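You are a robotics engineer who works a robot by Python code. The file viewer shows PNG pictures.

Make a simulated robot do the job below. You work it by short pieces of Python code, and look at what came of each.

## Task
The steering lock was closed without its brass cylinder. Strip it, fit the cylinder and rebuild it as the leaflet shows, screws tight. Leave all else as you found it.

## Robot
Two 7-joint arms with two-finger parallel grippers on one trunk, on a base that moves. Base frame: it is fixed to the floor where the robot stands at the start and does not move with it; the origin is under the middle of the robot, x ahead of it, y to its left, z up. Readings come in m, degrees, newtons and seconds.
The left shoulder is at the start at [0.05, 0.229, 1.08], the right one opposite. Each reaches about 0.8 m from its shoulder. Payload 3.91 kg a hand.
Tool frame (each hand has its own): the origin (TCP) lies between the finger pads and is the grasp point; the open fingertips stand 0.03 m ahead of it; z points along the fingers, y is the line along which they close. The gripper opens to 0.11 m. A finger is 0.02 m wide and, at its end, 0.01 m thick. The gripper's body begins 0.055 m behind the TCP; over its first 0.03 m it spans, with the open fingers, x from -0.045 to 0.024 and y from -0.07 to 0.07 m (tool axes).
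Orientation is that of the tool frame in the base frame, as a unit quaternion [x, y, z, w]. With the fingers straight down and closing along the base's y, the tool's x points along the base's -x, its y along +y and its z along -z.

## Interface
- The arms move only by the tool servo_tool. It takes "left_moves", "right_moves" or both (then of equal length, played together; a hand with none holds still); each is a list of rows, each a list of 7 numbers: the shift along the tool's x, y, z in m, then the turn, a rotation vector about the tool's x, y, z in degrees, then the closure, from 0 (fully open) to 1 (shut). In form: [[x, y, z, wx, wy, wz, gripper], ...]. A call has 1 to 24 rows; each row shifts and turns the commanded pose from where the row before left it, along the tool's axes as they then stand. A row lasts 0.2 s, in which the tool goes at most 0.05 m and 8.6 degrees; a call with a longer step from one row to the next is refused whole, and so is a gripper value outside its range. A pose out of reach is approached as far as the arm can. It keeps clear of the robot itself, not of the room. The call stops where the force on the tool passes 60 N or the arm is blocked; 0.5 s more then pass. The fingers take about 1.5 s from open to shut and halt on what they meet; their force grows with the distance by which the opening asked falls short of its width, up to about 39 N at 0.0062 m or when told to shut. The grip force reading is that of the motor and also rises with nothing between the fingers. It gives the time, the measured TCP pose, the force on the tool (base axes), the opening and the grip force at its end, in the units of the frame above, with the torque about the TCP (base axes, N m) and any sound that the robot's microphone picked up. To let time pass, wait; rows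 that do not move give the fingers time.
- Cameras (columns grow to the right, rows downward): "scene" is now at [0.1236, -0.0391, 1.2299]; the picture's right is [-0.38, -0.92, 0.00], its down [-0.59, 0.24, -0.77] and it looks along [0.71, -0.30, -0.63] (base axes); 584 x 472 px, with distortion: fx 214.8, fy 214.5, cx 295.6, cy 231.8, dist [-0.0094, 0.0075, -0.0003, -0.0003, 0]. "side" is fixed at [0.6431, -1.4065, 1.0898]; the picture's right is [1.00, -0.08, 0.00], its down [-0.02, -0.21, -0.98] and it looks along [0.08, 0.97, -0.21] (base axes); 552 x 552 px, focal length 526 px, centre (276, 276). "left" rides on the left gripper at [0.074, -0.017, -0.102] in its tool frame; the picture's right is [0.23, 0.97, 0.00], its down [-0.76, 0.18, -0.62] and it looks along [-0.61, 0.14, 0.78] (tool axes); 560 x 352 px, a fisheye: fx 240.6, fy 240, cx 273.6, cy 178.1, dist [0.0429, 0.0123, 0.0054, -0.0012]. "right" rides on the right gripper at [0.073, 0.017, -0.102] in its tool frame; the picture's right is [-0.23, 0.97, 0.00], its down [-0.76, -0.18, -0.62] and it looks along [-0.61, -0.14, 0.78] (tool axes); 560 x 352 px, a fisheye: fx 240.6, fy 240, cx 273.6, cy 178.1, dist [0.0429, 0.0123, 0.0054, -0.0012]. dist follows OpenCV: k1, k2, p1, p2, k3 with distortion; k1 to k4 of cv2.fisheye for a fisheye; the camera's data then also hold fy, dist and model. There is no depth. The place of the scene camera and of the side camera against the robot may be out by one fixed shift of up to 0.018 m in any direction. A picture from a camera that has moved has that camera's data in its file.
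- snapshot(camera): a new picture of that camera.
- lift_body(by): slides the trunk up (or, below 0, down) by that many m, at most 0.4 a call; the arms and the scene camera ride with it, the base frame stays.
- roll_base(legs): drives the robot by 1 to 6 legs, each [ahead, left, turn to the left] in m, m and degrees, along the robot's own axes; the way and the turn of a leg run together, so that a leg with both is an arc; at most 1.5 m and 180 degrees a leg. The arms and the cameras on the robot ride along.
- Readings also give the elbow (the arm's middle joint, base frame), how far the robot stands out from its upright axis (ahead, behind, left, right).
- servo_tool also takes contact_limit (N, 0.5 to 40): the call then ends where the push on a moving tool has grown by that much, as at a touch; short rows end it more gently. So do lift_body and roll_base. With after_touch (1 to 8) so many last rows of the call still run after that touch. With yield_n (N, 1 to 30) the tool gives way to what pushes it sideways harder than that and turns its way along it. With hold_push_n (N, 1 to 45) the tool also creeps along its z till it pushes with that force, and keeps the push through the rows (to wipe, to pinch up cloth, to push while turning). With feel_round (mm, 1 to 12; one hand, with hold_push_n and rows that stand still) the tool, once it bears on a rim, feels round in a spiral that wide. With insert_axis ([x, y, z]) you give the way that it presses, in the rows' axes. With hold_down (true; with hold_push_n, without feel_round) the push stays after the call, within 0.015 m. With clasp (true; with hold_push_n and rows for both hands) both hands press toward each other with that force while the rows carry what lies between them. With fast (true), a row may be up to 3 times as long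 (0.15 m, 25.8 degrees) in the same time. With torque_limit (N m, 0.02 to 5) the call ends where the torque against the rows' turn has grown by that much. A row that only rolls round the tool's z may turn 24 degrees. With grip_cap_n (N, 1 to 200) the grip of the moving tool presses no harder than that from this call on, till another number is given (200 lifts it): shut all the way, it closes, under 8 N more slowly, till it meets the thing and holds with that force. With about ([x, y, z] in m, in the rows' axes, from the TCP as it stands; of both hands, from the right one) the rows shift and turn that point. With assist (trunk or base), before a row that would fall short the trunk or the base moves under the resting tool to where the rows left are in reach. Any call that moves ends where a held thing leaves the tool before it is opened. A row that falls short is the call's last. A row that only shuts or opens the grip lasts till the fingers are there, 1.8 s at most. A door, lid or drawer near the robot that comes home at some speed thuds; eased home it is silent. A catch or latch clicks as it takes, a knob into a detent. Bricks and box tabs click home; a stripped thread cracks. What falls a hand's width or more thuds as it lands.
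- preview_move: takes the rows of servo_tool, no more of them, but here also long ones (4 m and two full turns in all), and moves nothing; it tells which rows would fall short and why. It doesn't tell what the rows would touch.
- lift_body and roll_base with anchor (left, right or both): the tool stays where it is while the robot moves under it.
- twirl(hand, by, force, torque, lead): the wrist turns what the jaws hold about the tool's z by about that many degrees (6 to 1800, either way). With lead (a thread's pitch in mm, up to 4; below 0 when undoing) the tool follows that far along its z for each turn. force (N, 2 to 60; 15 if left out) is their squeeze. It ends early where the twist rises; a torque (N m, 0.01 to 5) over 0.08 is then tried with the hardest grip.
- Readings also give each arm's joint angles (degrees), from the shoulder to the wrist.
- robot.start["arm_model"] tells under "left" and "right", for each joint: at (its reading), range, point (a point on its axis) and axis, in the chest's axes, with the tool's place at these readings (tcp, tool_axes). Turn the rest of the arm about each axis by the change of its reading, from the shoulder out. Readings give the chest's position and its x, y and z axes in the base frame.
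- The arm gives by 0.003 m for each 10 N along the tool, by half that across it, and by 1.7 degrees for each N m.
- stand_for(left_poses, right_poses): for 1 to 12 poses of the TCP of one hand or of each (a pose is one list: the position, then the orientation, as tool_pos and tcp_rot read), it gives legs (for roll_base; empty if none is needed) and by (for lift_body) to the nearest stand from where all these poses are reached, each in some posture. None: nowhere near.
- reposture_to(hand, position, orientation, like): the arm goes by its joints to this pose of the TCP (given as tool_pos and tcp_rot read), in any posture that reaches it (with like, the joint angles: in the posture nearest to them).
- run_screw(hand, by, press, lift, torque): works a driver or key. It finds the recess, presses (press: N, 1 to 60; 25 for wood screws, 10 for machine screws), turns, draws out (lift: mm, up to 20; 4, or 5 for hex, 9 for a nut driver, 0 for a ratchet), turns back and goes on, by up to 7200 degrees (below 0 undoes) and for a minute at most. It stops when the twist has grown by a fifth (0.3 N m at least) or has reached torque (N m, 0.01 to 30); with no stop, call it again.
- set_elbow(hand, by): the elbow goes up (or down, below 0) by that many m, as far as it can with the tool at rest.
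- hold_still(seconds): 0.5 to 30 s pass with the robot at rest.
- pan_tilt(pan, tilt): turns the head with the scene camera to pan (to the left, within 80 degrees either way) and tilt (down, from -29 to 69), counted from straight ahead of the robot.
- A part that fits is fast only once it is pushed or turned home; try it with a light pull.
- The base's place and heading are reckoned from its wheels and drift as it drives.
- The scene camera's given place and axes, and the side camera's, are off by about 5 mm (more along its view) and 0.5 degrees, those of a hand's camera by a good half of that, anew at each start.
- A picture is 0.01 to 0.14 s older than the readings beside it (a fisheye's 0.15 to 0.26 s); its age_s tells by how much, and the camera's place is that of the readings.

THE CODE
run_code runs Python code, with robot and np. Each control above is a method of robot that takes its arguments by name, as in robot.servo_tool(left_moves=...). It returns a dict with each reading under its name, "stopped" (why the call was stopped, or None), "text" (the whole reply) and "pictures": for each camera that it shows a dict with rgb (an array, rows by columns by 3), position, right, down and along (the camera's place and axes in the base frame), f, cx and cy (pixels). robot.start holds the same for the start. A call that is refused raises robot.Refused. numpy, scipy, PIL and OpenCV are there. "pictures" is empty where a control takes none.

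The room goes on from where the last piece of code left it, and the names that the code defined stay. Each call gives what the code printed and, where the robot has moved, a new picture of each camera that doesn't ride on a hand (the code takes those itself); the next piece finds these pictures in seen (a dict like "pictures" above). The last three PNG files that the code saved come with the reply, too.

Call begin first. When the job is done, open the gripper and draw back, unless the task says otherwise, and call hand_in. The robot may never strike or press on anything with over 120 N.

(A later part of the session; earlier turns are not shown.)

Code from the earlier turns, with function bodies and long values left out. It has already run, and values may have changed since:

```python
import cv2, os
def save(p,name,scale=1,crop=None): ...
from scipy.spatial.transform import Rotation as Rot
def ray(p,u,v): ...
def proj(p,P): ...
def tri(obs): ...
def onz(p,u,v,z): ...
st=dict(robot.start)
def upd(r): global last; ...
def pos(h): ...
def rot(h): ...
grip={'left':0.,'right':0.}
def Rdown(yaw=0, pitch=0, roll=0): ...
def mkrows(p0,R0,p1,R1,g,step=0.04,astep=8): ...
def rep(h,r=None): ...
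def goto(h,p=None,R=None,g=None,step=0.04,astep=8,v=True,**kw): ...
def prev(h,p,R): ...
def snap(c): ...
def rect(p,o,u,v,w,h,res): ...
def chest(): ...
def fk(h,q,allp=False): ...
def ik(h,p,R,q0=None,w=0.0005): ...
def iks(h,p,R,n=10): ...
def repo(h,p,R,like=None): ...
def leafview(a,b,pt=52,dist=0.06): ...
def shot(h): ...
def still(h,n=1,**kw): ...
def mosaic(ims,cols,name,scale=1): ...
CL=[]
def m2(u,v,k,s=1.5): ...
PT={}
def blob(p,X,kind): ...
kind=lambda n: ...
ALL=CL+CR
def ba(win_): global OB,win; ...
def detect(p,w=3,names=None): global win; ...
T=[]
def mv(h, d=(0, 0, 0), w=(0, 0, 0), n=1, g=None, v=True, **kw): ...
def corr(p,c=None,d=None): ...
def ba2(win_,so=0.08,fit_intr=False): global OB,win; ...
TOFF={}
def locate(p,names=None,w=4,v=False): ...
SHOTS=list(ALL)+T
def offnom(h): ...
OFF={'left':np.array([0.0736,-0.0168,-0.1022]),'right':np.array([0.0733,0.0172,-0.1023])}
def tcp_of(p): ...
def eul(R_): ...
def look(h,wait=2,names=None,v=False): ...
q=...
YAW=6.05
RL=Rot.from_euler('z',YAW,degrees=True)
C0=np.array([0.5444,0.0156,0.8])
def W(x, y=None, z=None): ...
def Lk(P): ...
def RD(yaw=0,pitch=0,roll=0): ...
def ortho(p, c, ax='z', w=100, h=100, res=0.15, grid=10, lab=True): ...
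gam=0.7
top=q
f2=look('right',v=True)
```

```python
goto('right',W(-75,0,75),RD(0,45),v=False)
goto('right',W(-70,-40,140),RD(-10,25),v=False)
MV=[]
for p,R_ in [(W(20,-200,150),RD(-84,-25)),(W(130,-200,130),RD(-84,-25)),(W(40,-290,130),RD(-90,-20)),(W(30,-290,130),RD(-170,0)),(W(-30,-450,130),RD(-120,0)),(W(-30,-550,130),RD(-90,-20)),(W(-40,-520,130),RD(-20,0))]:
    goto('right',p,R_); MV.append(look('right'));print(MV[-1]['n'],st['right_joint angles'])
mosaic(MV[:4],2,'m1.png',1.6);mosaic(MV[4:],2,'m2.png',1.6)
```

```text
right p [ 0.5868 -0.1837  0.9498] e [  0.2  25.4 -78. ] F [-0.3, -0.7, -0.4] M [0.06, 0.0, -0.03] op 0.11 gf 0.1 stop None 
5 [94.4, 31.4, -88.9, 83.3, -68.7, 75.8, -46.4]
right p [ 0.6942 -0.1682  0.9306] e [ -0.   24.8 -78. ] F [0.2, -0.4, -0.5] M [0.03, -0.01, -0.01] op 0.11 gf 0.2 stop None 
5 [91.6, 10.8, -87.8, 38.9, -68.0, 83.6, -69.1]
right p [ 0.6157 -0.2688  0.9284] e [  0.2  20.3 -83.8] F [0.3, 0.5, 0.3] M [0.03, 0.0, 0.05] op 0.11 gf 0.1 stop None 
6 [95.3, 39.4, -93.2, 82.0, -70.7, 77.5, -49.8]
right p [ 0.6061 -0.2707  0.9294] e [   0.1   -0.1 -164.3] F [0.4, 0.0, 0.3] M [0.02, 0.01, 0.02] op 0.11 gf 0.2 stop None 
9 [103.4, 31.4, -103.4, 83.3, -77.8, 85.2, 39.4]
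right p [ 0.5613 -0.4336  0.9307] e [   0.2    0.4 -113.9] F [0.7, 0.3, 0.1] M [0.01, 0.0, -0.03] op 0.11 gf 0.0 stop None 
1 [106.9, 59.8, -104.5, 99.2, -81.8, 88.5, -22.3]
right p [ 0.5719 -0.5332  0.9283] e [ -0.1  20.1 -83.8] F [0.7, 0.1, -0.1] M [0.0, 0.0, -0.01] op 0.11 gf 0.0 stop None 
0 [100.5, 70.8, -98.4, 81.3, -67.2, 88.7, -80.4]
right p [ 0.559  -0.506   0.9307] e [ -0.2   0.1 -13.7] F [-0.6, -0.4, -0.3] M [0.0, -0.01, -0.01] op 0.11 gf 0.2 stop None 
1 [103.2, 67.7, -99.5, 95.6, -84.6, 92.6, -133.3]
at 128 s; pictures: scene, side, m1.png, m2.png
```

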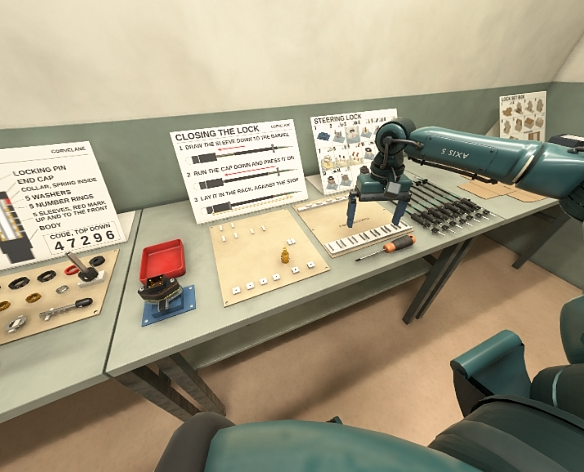

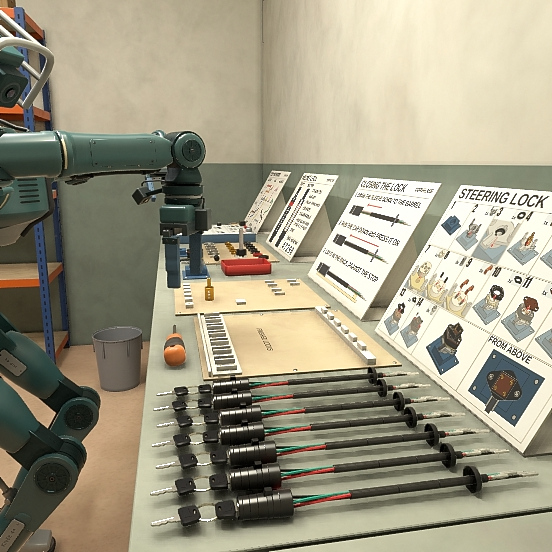

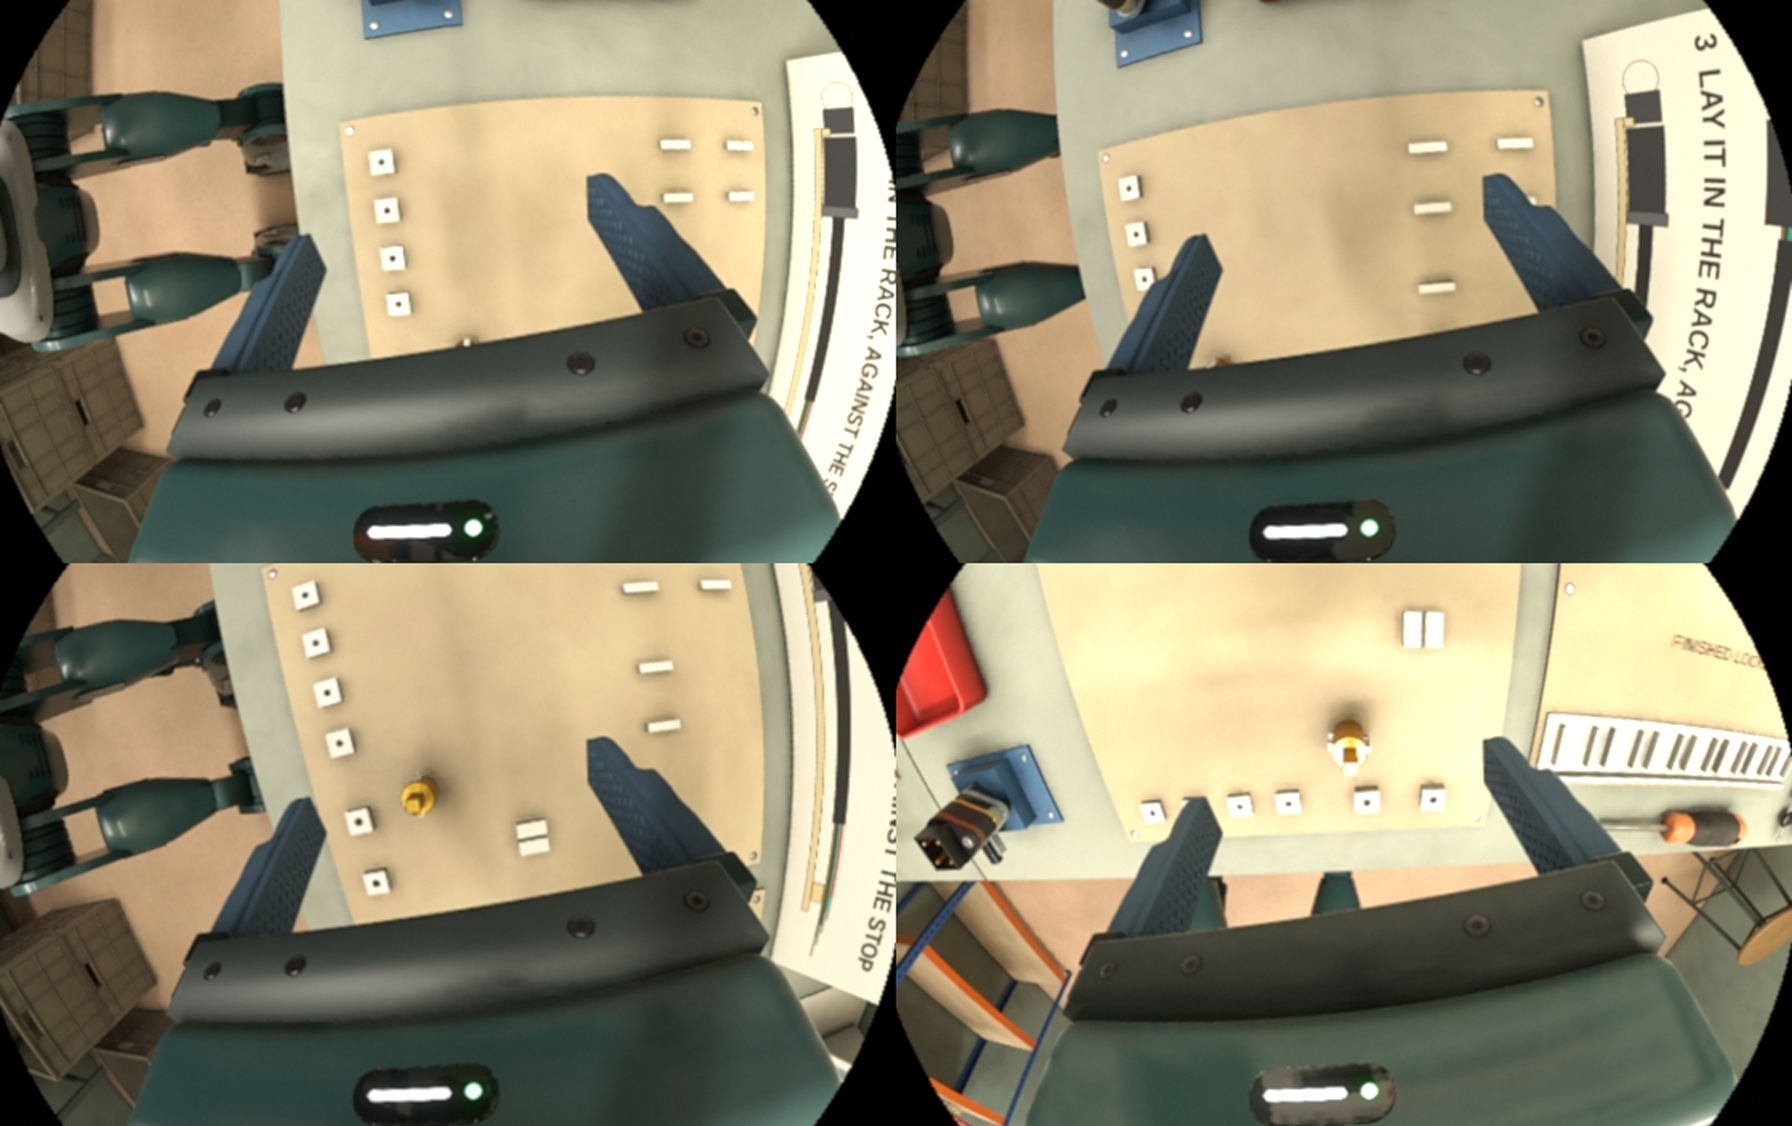

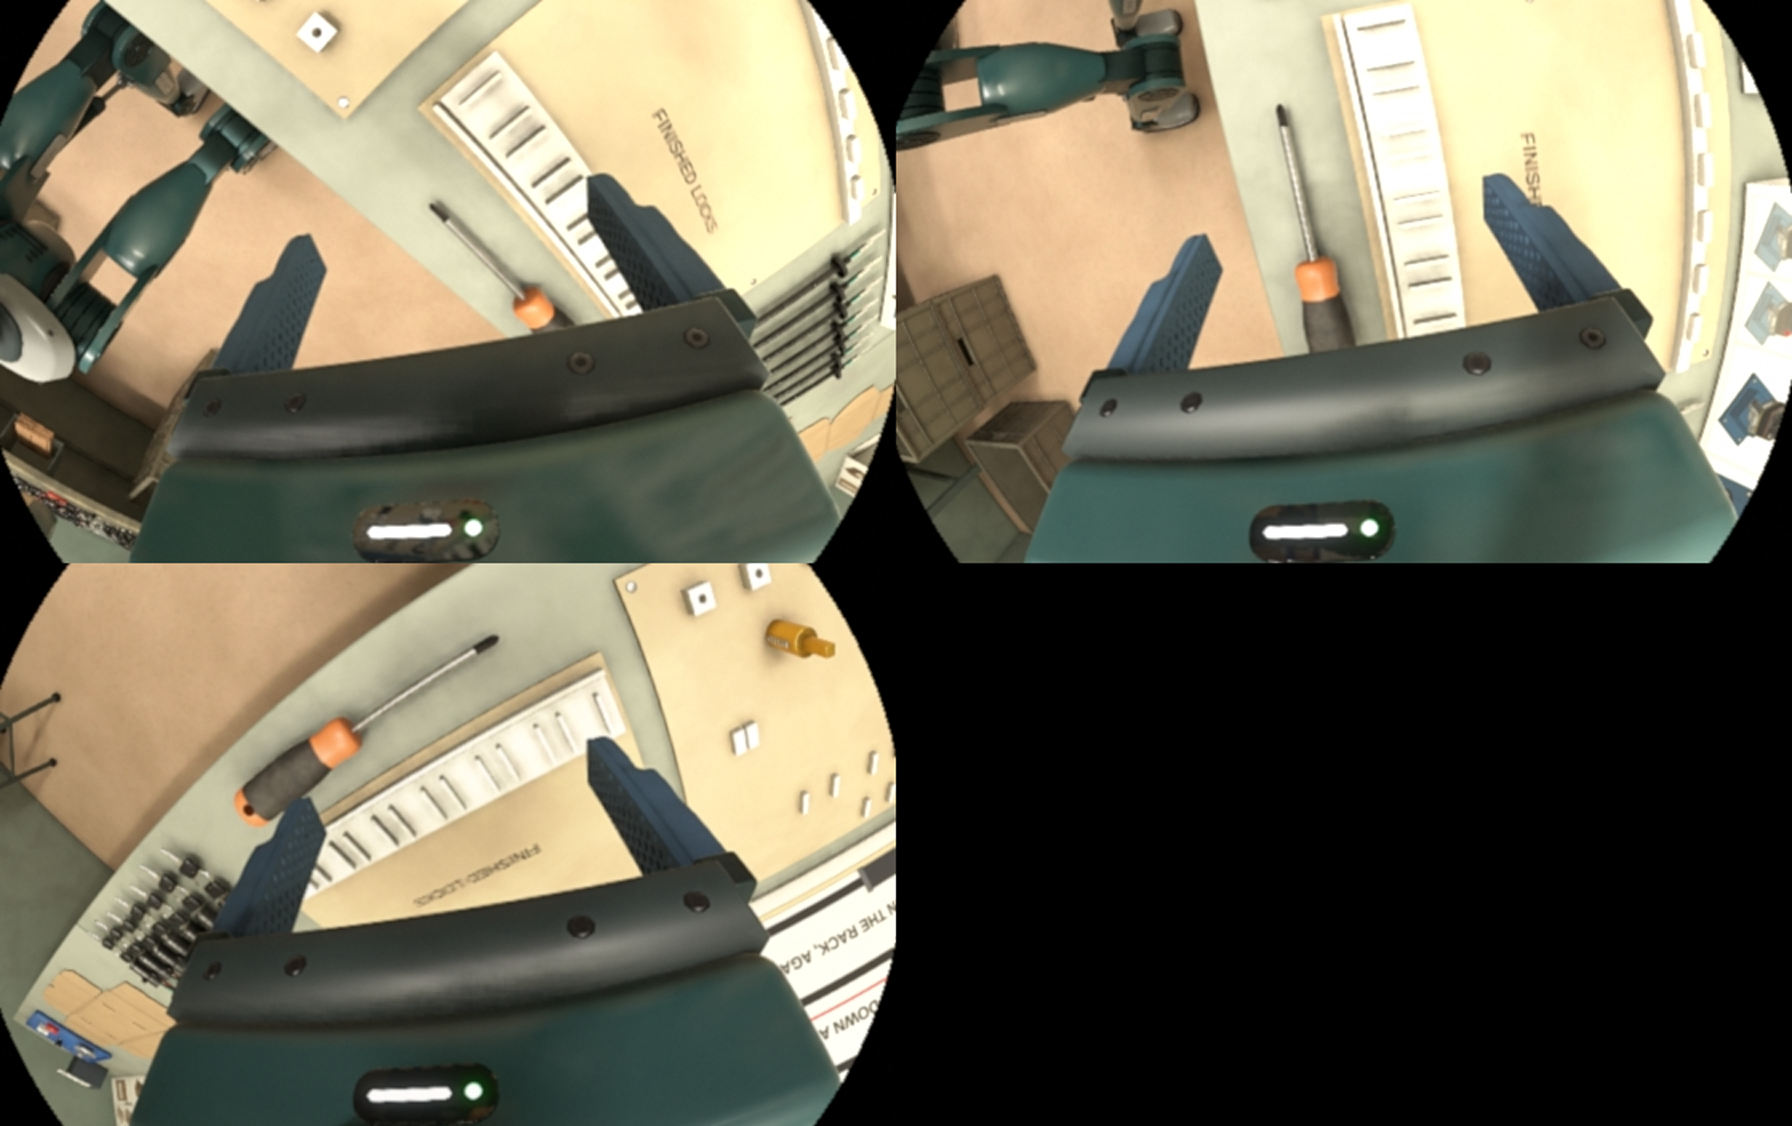

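```python
def trl(obs):
    X,e=tri(obs); return Lk(X).round(1),(e*1000).round(1)
s=1.6
print('tip',trl([(MV[4],*m2(430,203,0,s)),(MV[5],*m2(1280,104,1,s)),(MV[6],*m2(498,637,2,s))]))
print('neck',trl([(MV[4],*m2(520,294,0,s)),(MV[5],*m2(1314,262,1,s)),(MV[6],*m2(354,729,2,s))]))
print('cyl top',trl([(MV[2],*m2(414,805,2,s)),(MV[3],*m2(1350,768,3,s)),(MV[6],*m2(828,649,2,s))]))
print('rail a',trl([(MV[0],*m2(675,145,0,s)),(MV[1],*m2(1427,147,1,s))]))
print('rail b',trl([(MV[0],*m2(678,198,0,s)),(MV[1],*m2(1432,208,1,s)),(MV[2],*m2(640,587,2,s))]))
print('rail c',trl([(MV[1],*m2(1437,288,1,s)),(MV[2],*m2(655,667,2,s))]))
print('mat corner',trl([(MV[0],*m2(341,123,0,s)),(MV[1],*m2(1099,151,1,s)),(MV[2],*m2(262,568,2,s))]))
gam=1.3
save(ortho(MV[2],[110,-250,8],'z',300,360,0.35,20),'o1.png')
gam=1
mosaic([ortho(MV[6],[-45,-550,12],'z',260,80,0.2,10),ortho(MV[5],[-45,-550,12],'z',260,80,0.2,10)],1,'o2.png')
```

```text
tip (array([ -61.9, -471.9,    5.1]), array([0.2, 1.1, 1. ]))
neck (array([ -63.3, -576. ,    6.1]), array([1.8, 0.9, 1. ]))
cyl top (array([  16. , -295.8,   51.4]), array([0.7, 0.4, 0.4]))
rail a (array([ 178.8, -152.1,   11.3]), array([0.3, 0.3]))
rail b (array([ 178.8, -190.3,   11.4]), array([0.4, 0.1, 0.4]))
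rail c (array([ 179.2, -242.7,    9.8]), array([0.3, 0.3]))
mat corner (array([ -58.3, -116.8,    3.8]), array([0.4, 0.4, 0.6]))
at 128 s; pictures: o1.png, o2.png
```

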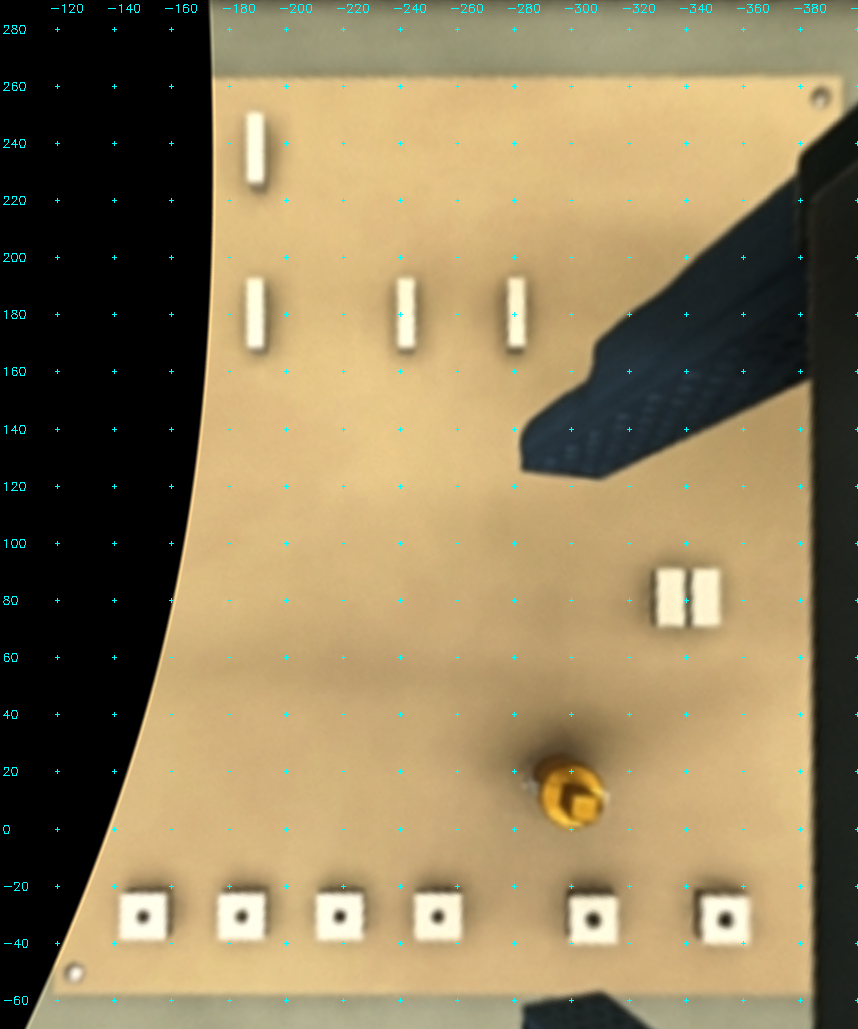

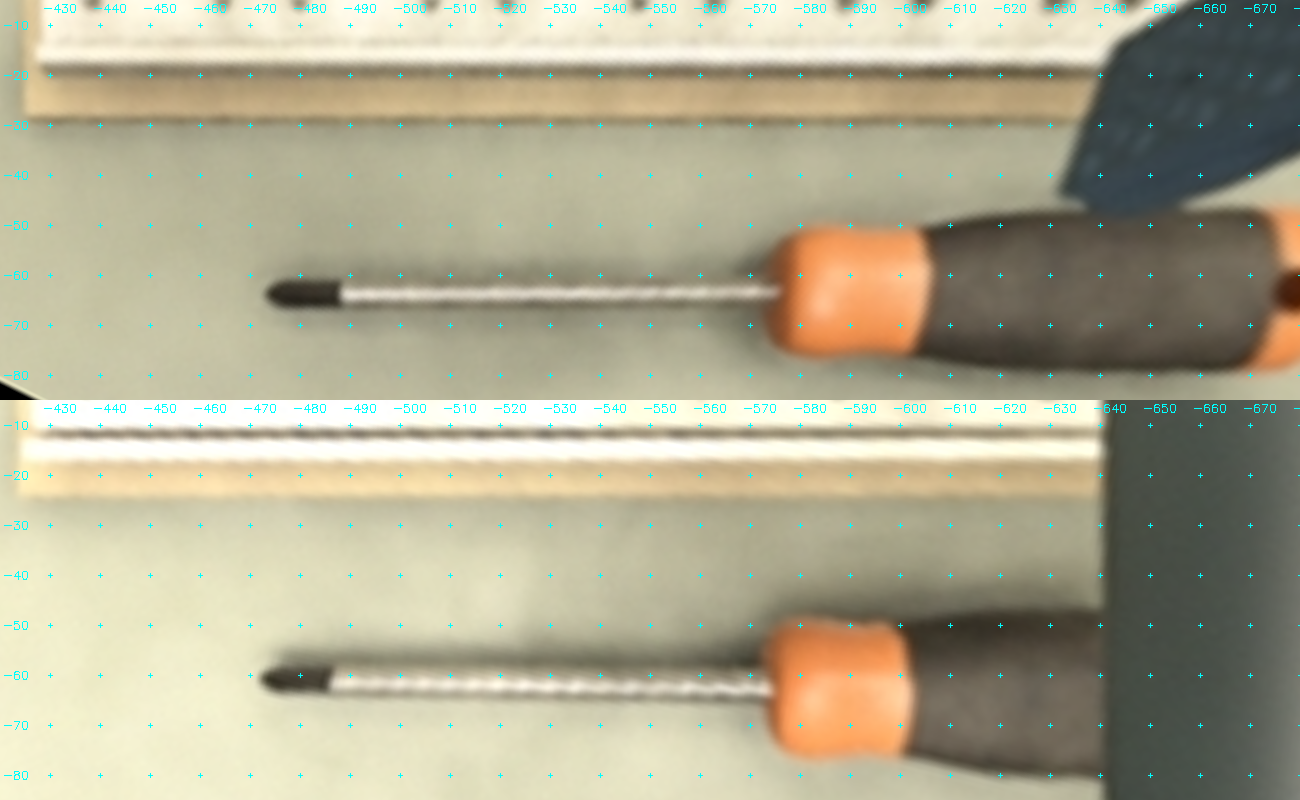

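```python
goto('right',W(-63,-610,120),RD(-90,-15)); d1=look('right')
goto('right',W(-63,-590,100),RD(-10,0));
goto('right',W(-110,-590,70),RD(0,35)); d2=look('right'); print(st['right_joint angles'],Lk(d2['position']))
save(d2,'r.png',2)
mosaic([ortho(d1,[-63,-590,13],'z',260,60,0.2,10),ortho(d2,[-63,-590,13],'x',260,60,0.2,10)],1,'o2.png')
goto('right',W(-80,-590,120),RD(0,0))
```

```text
right p [ 0.5464 -0.5975  0.9213] e [  0.2  14.7 -84.2] F [-0.3, 0.6, -0.2] M [-0.02, 0.02, -0.02] op 0.11 gf 0.1 stop None 
right p [ 0.5444 -0.5788  0.8988] e [ 0.  -0.2 -3.8] F [-0.3, 0.1, 0.3] M [-0.05, -0.01, -0.01] op 0.11 gf 0.0 stop None 
right p [ 0.4962 -0.5815  0.8697] e [  0.  -34.8   6. ] F [-0.4, -0.3, -0.3] M [-0.03, -0.01, 0.0] op 0.11 gf 0.1 stop None 
[89.2, 104.2, -101.4, 122.2, -110.2, 46.8, -155.6] [-230.4481 -576.1107  111.2764]
right p [ 0.528  -0.5793  0.92  ] e [ 0.1 -0.   6.2] F [-0.3, 0.5, 0.5] M [-0.04, -0.02, -0.02] op 0.11 gf 0.0 stop None
at 136 s; pictures: scene, side, r.png, o2.png
```

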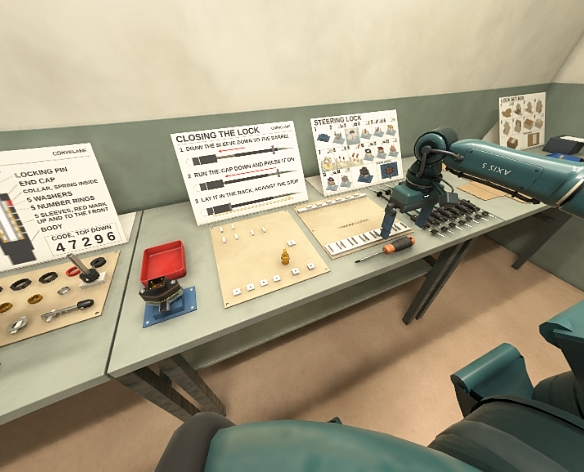

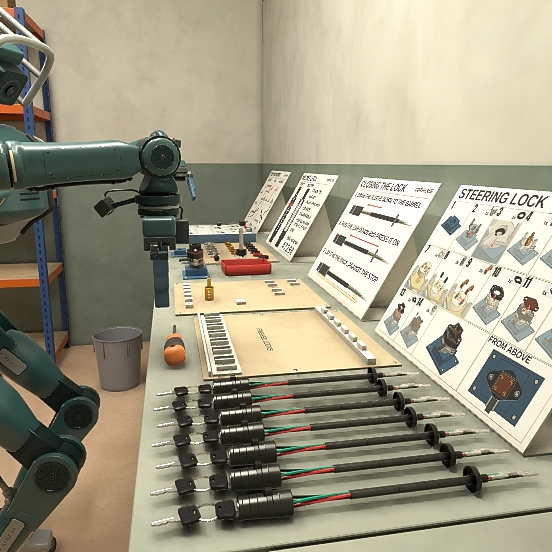

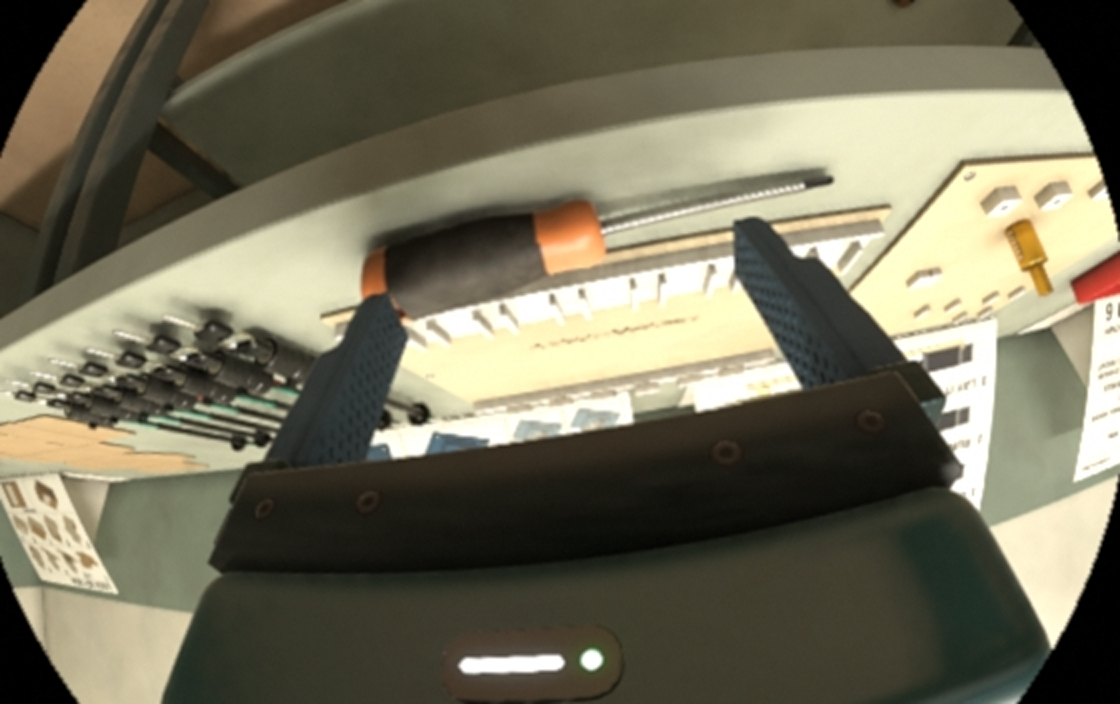

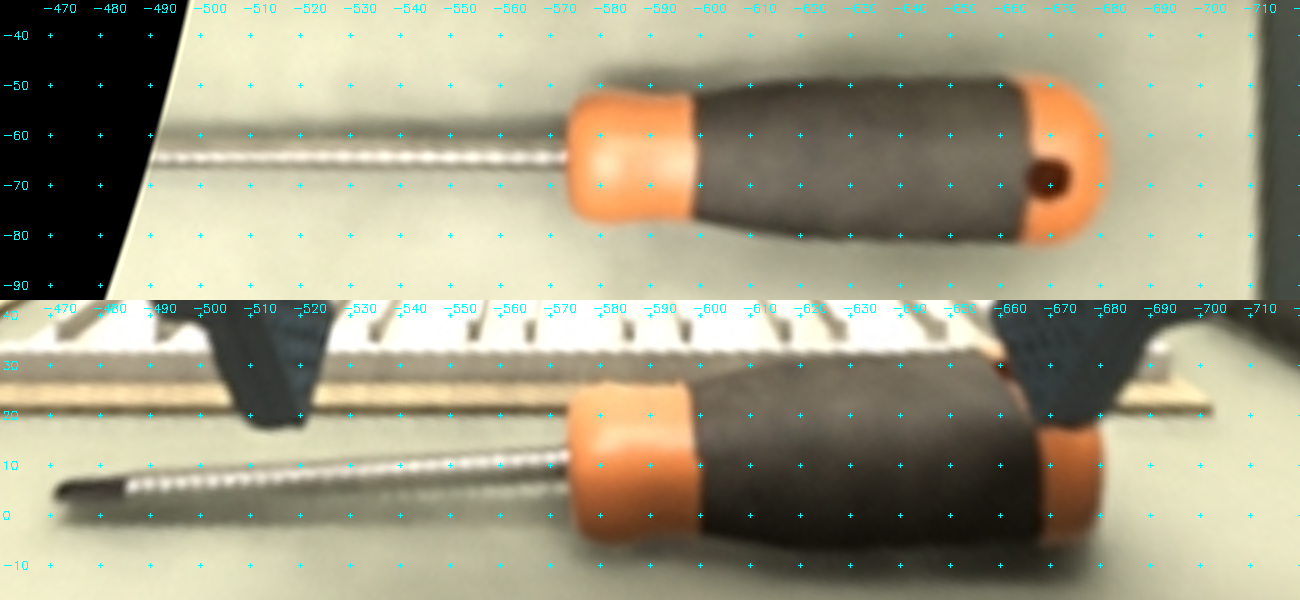

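```python
def G(w): return float(np.clip(1-w/110.,0,1))
phi=-65
ax=RL.apply([np.cos(np.radians(phi)),np.sin(np.radians(phi)),0])
HP=W(10,-150,230)
print(ik('right',HP,RD(phi-180),[100,30,-100,90,-80,90,100]))
print(ik('left',HP+[0,0,-0.021]-0.053*ax,RD(phi+180,-90)))
print(ik('left',W(0,29,76+170+5),RD(90,0)),ik('left',W(0,-29,76+170+5),RD(90,0)))
goto('right',W(-64,-588,90),RD(-90,0),g=G(48)); q=look('right'); print(Lk(q['T']),eul(q['R']),Lk(pos('right')))
goto('right',W(-64,-588,33),RD(-90,0),contact_limit=4); q=look('right'); print(Lk(q['T']),eul(q['R']),Lk(pos('right')))
save(q,'r.png',2)
```

```text
(array([ 116.4396,    9.8426, -105.6243,   71.9462,  -62.0279,   88.6243,  122.4524]), np.float64(3.483211989268453e-06), np.float64(0.0031236664012326562))
(array([ 66.5183,  51.5272, -76.7302, 116.2304, -60.3831,   2.1067, -44.9027]), np.float64(4.661033488576955e-06), np.float64(0.002111983483452046))
(array([ 120.1571,   32.9519, -105.7437,   86.5073,  -65.2071,   93.0922,  -38.5738]), np.float64(4.245612410108079e-06), np.float64(0.002816005723558921)) (array([ 119.4973,   24.3769, -104.9734,   82.7867,  -63.3599,   91.6006,  -34.0696]), np.float64(3.935178635726332e-06), np.float64(0.0028258276618185873))
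right p [ 0.5428 -0.576   0.8909] e [  0.1  -0.1 -83.9] F [-0.2, -0.3, 0.7] M [-0.01, -0.03, 0.01] op 0.0486 gf 0.1 stop None 
[ -64.9936 -590.5691   91.2027] [  0.0573  -0.2493 -83.9944] [ -62.4579 -589.2994   91.2   ]
right p [ 0.54   -0.5759  0.8321] e [ -0.   -0.2 -83.9] F [0.5, 0.6, -0.3] M [0.01, 0.02, -0.01] op 0.0486 gf 0.0 stop None 
[ -65.526  -587.3834   31.7266] [  0.0094  -0.1789 -83.9689] [ -66.5969 -587.5534   32.5   ]
at 143 s; pictures: scene, side, r.png
```

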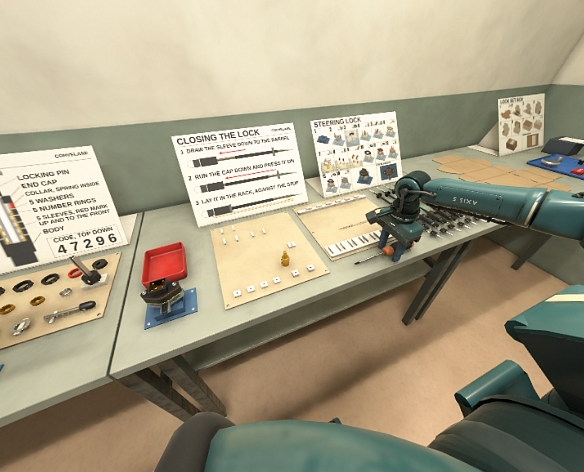

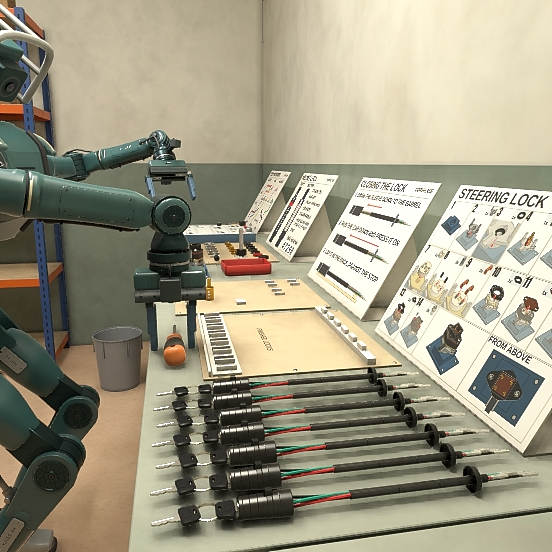

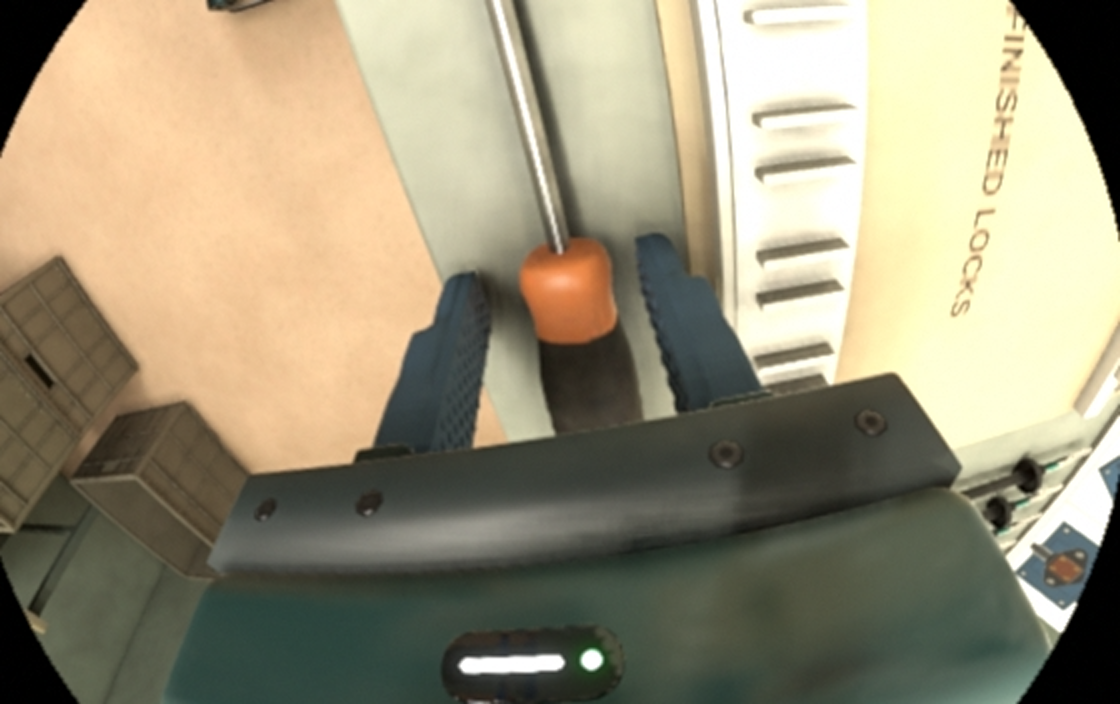

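```python
def setg(h,g,n=1,v=True,**kw):
    grip[h]=g; r=still(h,n,**kw)
    if v: rep(h)
    return r
def mvl(h,d,**kw): return mv(h,RL.apply(np.array(d,float)*0.001),**kw)
mvl('right',[1.2,0,0])
setg('right',G(32)); setg('right',1.0,2)
DRV_HOME=(pos('right').copy(),rot('right'))
r=mvl('right',[0,0,40],n=4); still('right',3); rep('right'); print(last['text'])
q=look('right'); save(q,'r.png',2)
```

```text
right p [ 0.5421 -0.577   0.8334] e [ -0.   -0.2 -83.9] F [-0.6, 0.0, -0.2] M [-0.02, -0.01, 0.0] op 0.0486 gf 0.1 stop None 
right p [ 0.5421 -0.577   0.8335] e [ -0.   -0.2 -83.9] F [-0.4, -0.2, 0.7] M [-0.03, -0.03, 0.0] op 0.0323 gf 0.2 stop None 
right p [ 0.5422 -0.577   0.8336] e [ -0.   -0.2 -83.9] F [0.0, 0.3, 0.3] M [0.02, -0.01, -0.01] op 0.0267 gf 39.0 stop None 
right p [ 0.5422 -0.5766  0.8727] e [ -0.   -0.2 -83.9] F [-0.7, 0.3, -0.3] M [0.03, -0.02, 0.02] op 0.0267 gf 39.3 stop None 
right p [ 0.5418 -0.5754  0.8729] e [ -0.   -0.2 -83.9] F [0.3, -0.5, -0.8] M [0.05, 0.01, 0.04] op 0.0267 gf 38.4 stop None 
time_s: 147.1
left_tool_pos: [0.4722, 0.2005, 1.0194]
left_tcp_rot: [0.768, -0.538, 0.285, 0.197]
left_force: [-0.1, -0.2, 0.5]
left_mean force: [-0.19, 0.08, 0.01]
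left_moment: [0.0, -0.03, 0.0]
left_opening: 0.1102
left_gripper_force: 0.2
left_joint angles: [79.1, 79.0, -63.3, 100.5, -57.0, 81.1, -52.1]
left_elbow: [0.1454, 0.3772, 1.0785]
right_tool_pos: [0.5418, -0.5754, 0.8729]
right_tcp_rot: [0.669, 0.744, -0.001, 0.001]
right_force: [0.3, -0.5, -0.8]
right_mean force: [-0.02, 0.11, -1.16]
right_moment: [0.05, 0.01, 0.04]
right_opening: 0.0267
right_gripper_force: 38.4
right_joint angles: [85.8, 76.6, -89.0, 94.2, -91.4, 87.0, -73.0]
right_elbow: [0.2592, -0.6737, 1.0808]
right joints allow a turn about the tool's z of: [240.0, -90.0]
trunk travel left (down, up): [-0.304, 0.199]
robot x, y, heading: [0.0713, -0.1632, 5.3]
stands out: [0.505, 0.295, 0.59, 0.582]
chest position: [0.0683, -0.1633, 1.0845]
chest axes: [[0.9956, 0.0932, -0.0001], [-0.0932, 0.9956, 0.0001], [0.0001, -0.0001, 1.0]]
head pan, tilt: [-22.5, 39.4]
at 148 s; pictures: scene, side, r.png
```

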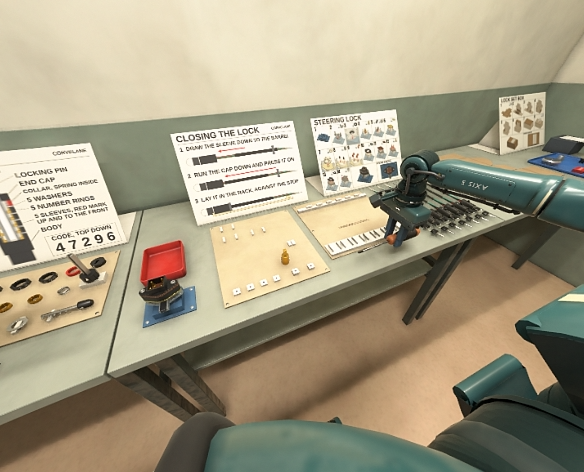

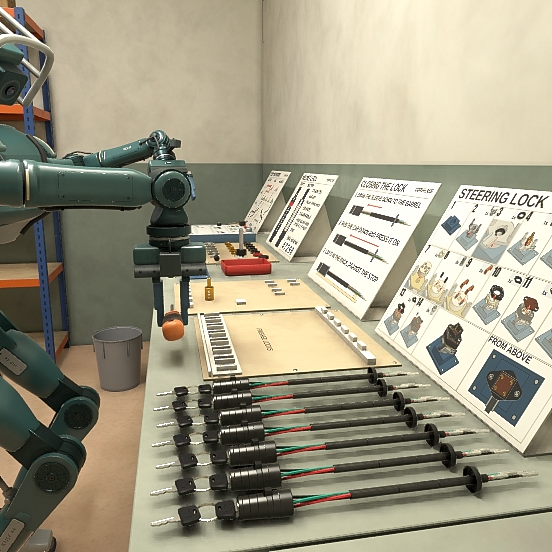

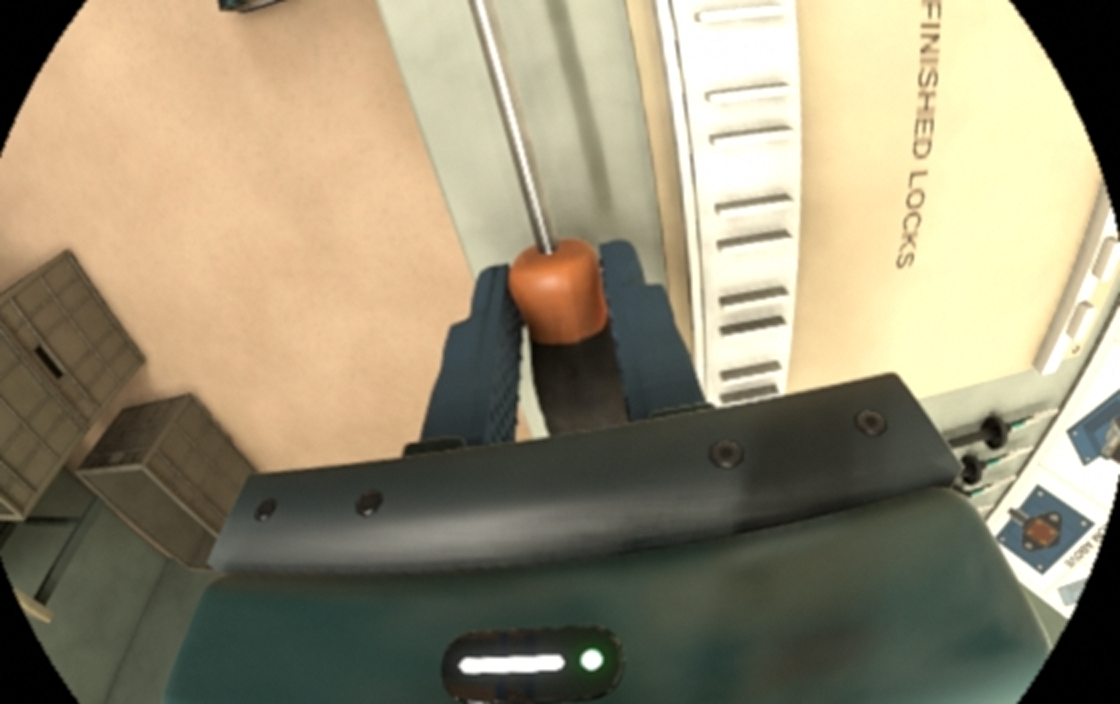

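```python
goto('right',W(-40,-520,200),RD(-100))
goto('right',W(10,-300,230),RD(-190))
goto('right',HP,RD(phi-180)); print(st['right_joint angles'])
goto('left',W(20,60,215),RD(80,-75)); print(st['left_joint angles'])
still('right',2)
a1=look('left')
goto('left',HP+[0,0,-0.035]-0.19*ax,RD(phi+180,-88)); a2=look('left'); print(st['left_joint angles'])
b1=look('right')
mosaic([a1,a2,b1],2,'m.png',1.7)
```

```text
right p [ 0.5598 -0.5063  1.0001] e [  0.1   0.2 -93.9] F [0.1, 0.7, -1.1] M [0.01, -0.01, 0.0] op 0.0267 gf 38.7 stop None 
right p [ 0.5871 -0.2819  1.0293] e [  0.1   0.5 175.6] F [0.1, 0.2, -0.7] M [0.02, 0.0, 0.0] op 0.0267 gf 39.0 stop None 
right p [ 0.5692 -0.132   1.0311] e [  0.4  -0.3 121.3] F [0.7, 0.4, -0.3] M [-0.02, 0.03, 0.01] op 0.0267 gf 39.2 stop None 
[105.3, 10.8, -86.9, 71.5, -77.0, 100.4, 126.3]
left p [0.557  0.0765 1.0128] e [ 0.4 74.7 86.2] F [-0.1, -0.2, 0.5] M [-0.01, -0.04, 0.0] op 0.1102 gf 0.0 stop None 
[69.2, 49.7, -59.3, 74.4, -33.8, 83.2, -77.5]
left p [0.4725 0.0303 0.9954] e [  0.7  88.  122.1] F [0.0, -1.1, -0.4] M [-0.02, 0.04, -0.02] op 0.1102 gf 0.1 stop None 
[34.5, 75.6, -46.1, 125.7, -17.2, 18.8, -89.1]
at 159 s; pictures: scene, side, m.png
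```

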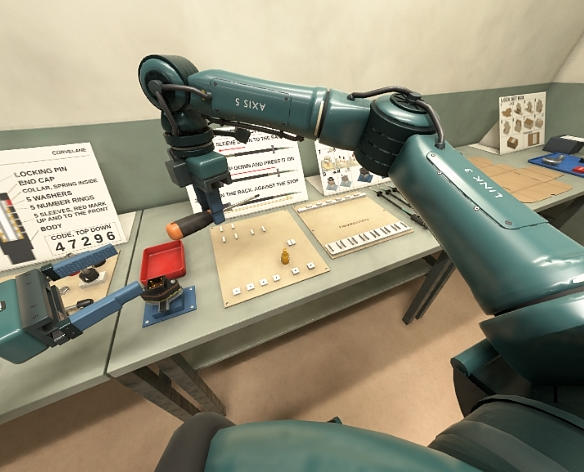

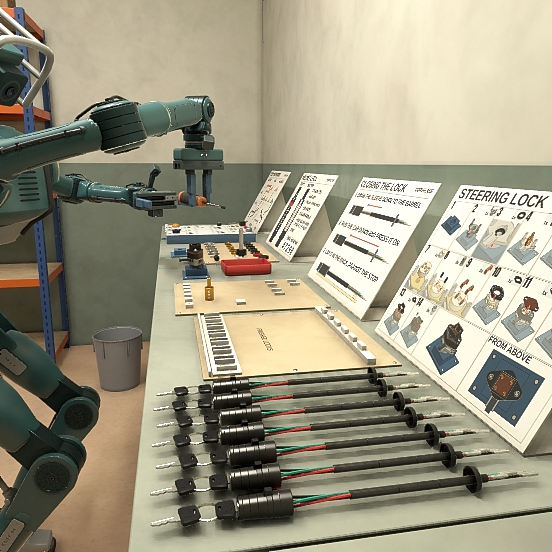

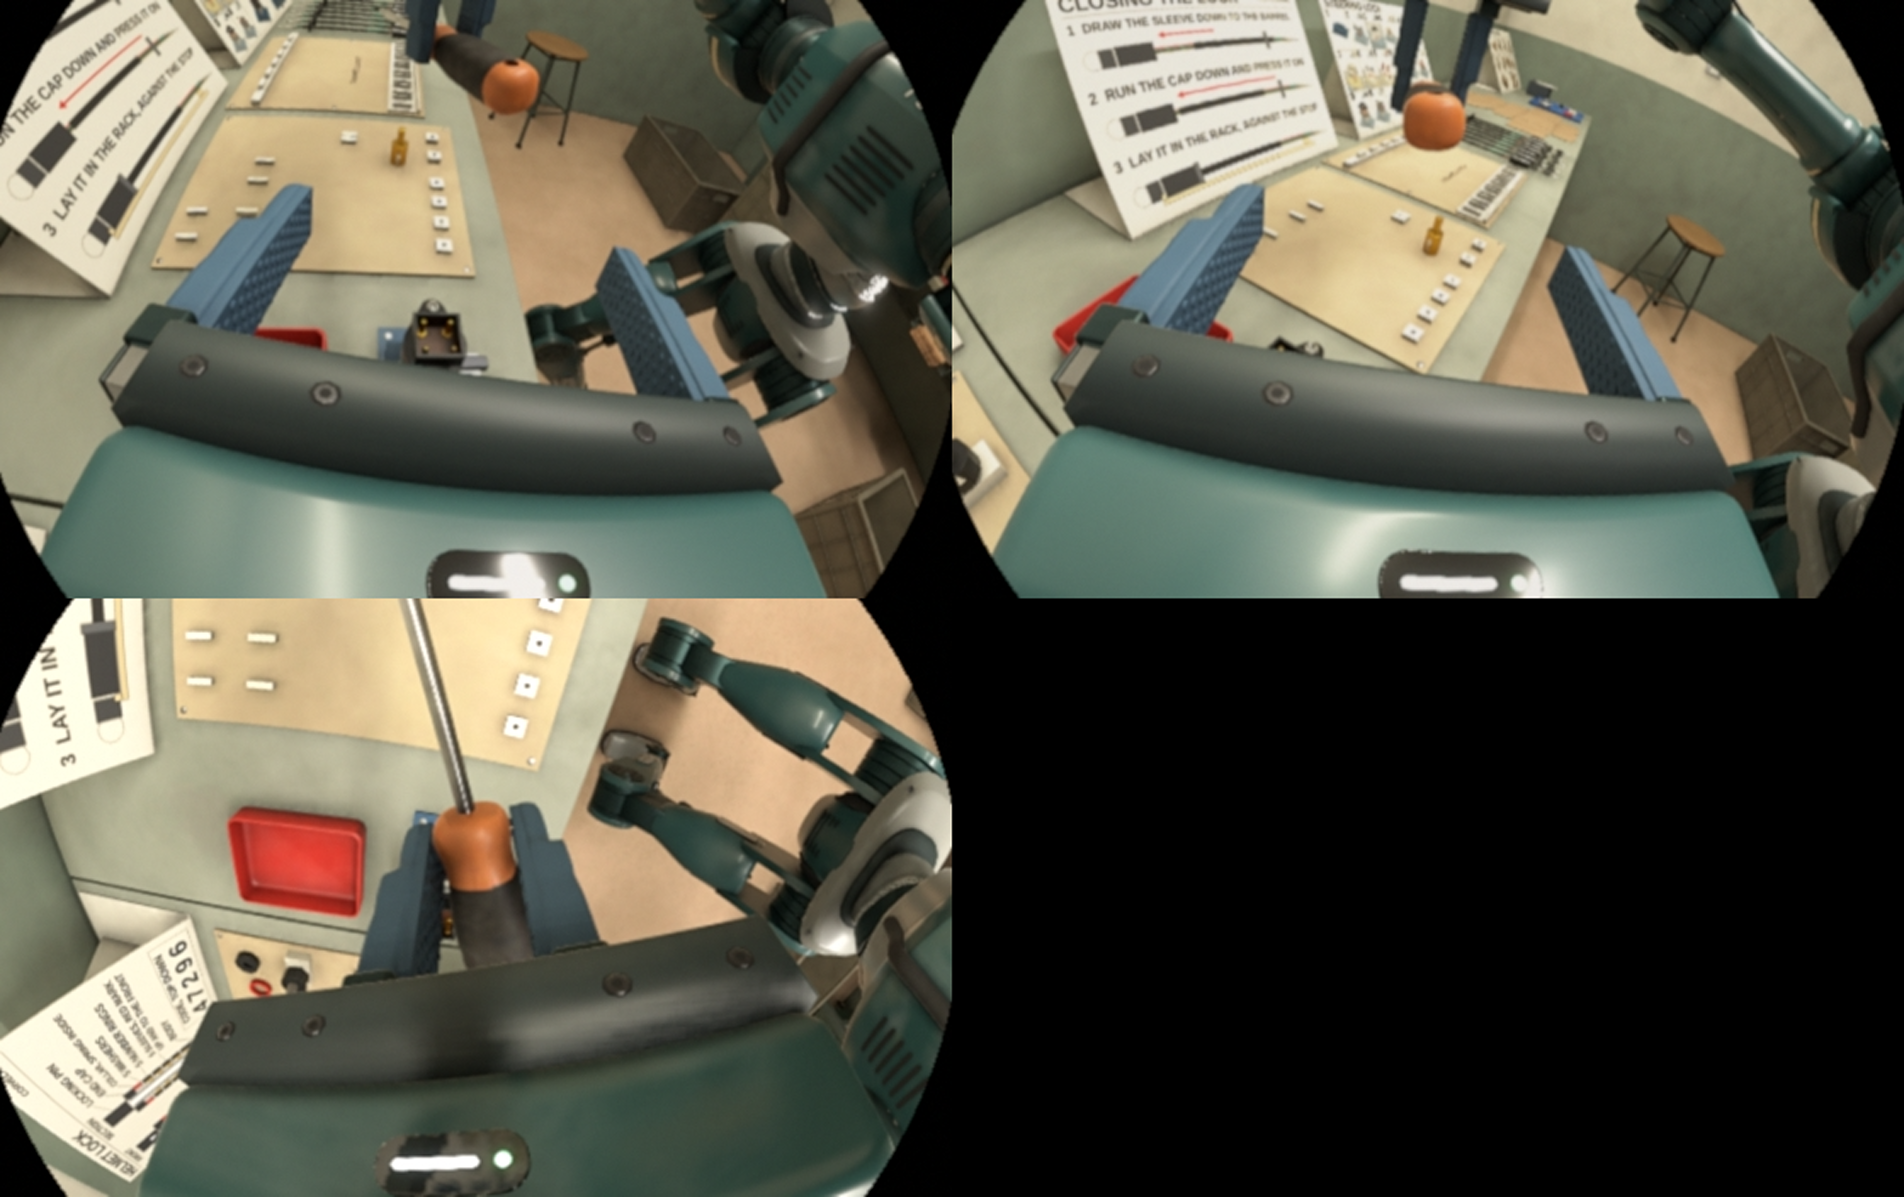

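```python
def orthoF(p,O,R_,c,U,V,w,h,res=0.15,grid=10):
    # plane in frame (O,R_), mm; U,V signed unit axes
    U=np.array(U,float);V=np.array(V,float);c=np.array(c,float)
    a,b=np.meshgrid(np.arange(-w/2,w/2,res),np.arange(-h/2,h/2,res))
    X=c+a[...,None]*U+b[...,None]*V
    uv=proj(p,O+(X*0.001)@R_.as_matrix().T).astype(np.float32)
    im=cv2.remap(p['rgb'],uv[...,0],uv[...,1],cv2.INTER_CUBIC)
    if gam!=1: im=(255*(im/255.)**gam).astype(np.uint8)
    if grid:
        cu=c@np.abs(U);cv=c@np.abs(V);su=U.sum();sv=V.sum()
        us=np.arange(np.ceil((cu-w/2)/grid)*grid,cu+w/2,grid);vs=np.arange(np.ceil((cv-h/2)/grid)*grid,cv+h/2,grid)
        for x in us:
            i=int(round(((x-cu)*su+w/2)/res)); cv2.putText(im,'%g'%x,(i-8,12),0,0.4,(0,255,255),1)
            for y in vs: cv2.drawMarker(im,(i,int(round(((y-cv)*sv+h/2)/res))),(0,255,255),cv2.MARKER_CROSS,5,1)
        for y in vs: cv2.putText(im,'%g'%y,(2,int(round(((y-cv)*sv+h/2)/res))+4),0,0.4,(0,255,255),1)
    return im
goto('right',HP,RD(phi-90))
goto('left',HP+[0,0,-0.02]-0.15*ax,RD(phi+180,-95)); still('right',1); b2=look('right'); a3=look('left'); print(a3['n'],b2['n'])
save(a3,'l.png',2)
save(orthoF(a3,b2['T'],b2['R'],[10,0,15],[-1,0,0],[0,0,1],260,80,0.2,10),'o.png')
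print(Lk(a3['position']),b2['R'].inv().apply(a3['position']-b2['T']))
```

```text
right p [ 0.5682 -0.1328  1.0296] e [   0.    -0.3 -149.1] F [0.1, 0.0, -1.1] M [0.03, -0.01, 0.01] op 0.0267 gf 38.9 stop None 
left p [ 0.4923 -0.0045  1.0117] e [174.2  84.9 -64.6] F [-0.3, 0.1, -0.3] M [-0.01, 0.01, -0.01] op 0.1102 gf 0.1 stop None 
1 10
[-84.4376  88.9792 272.4546] [ 0.014  -0.2584 -0.042 ]
at 164 s; pictures: scene, side, l.png, o.png
```

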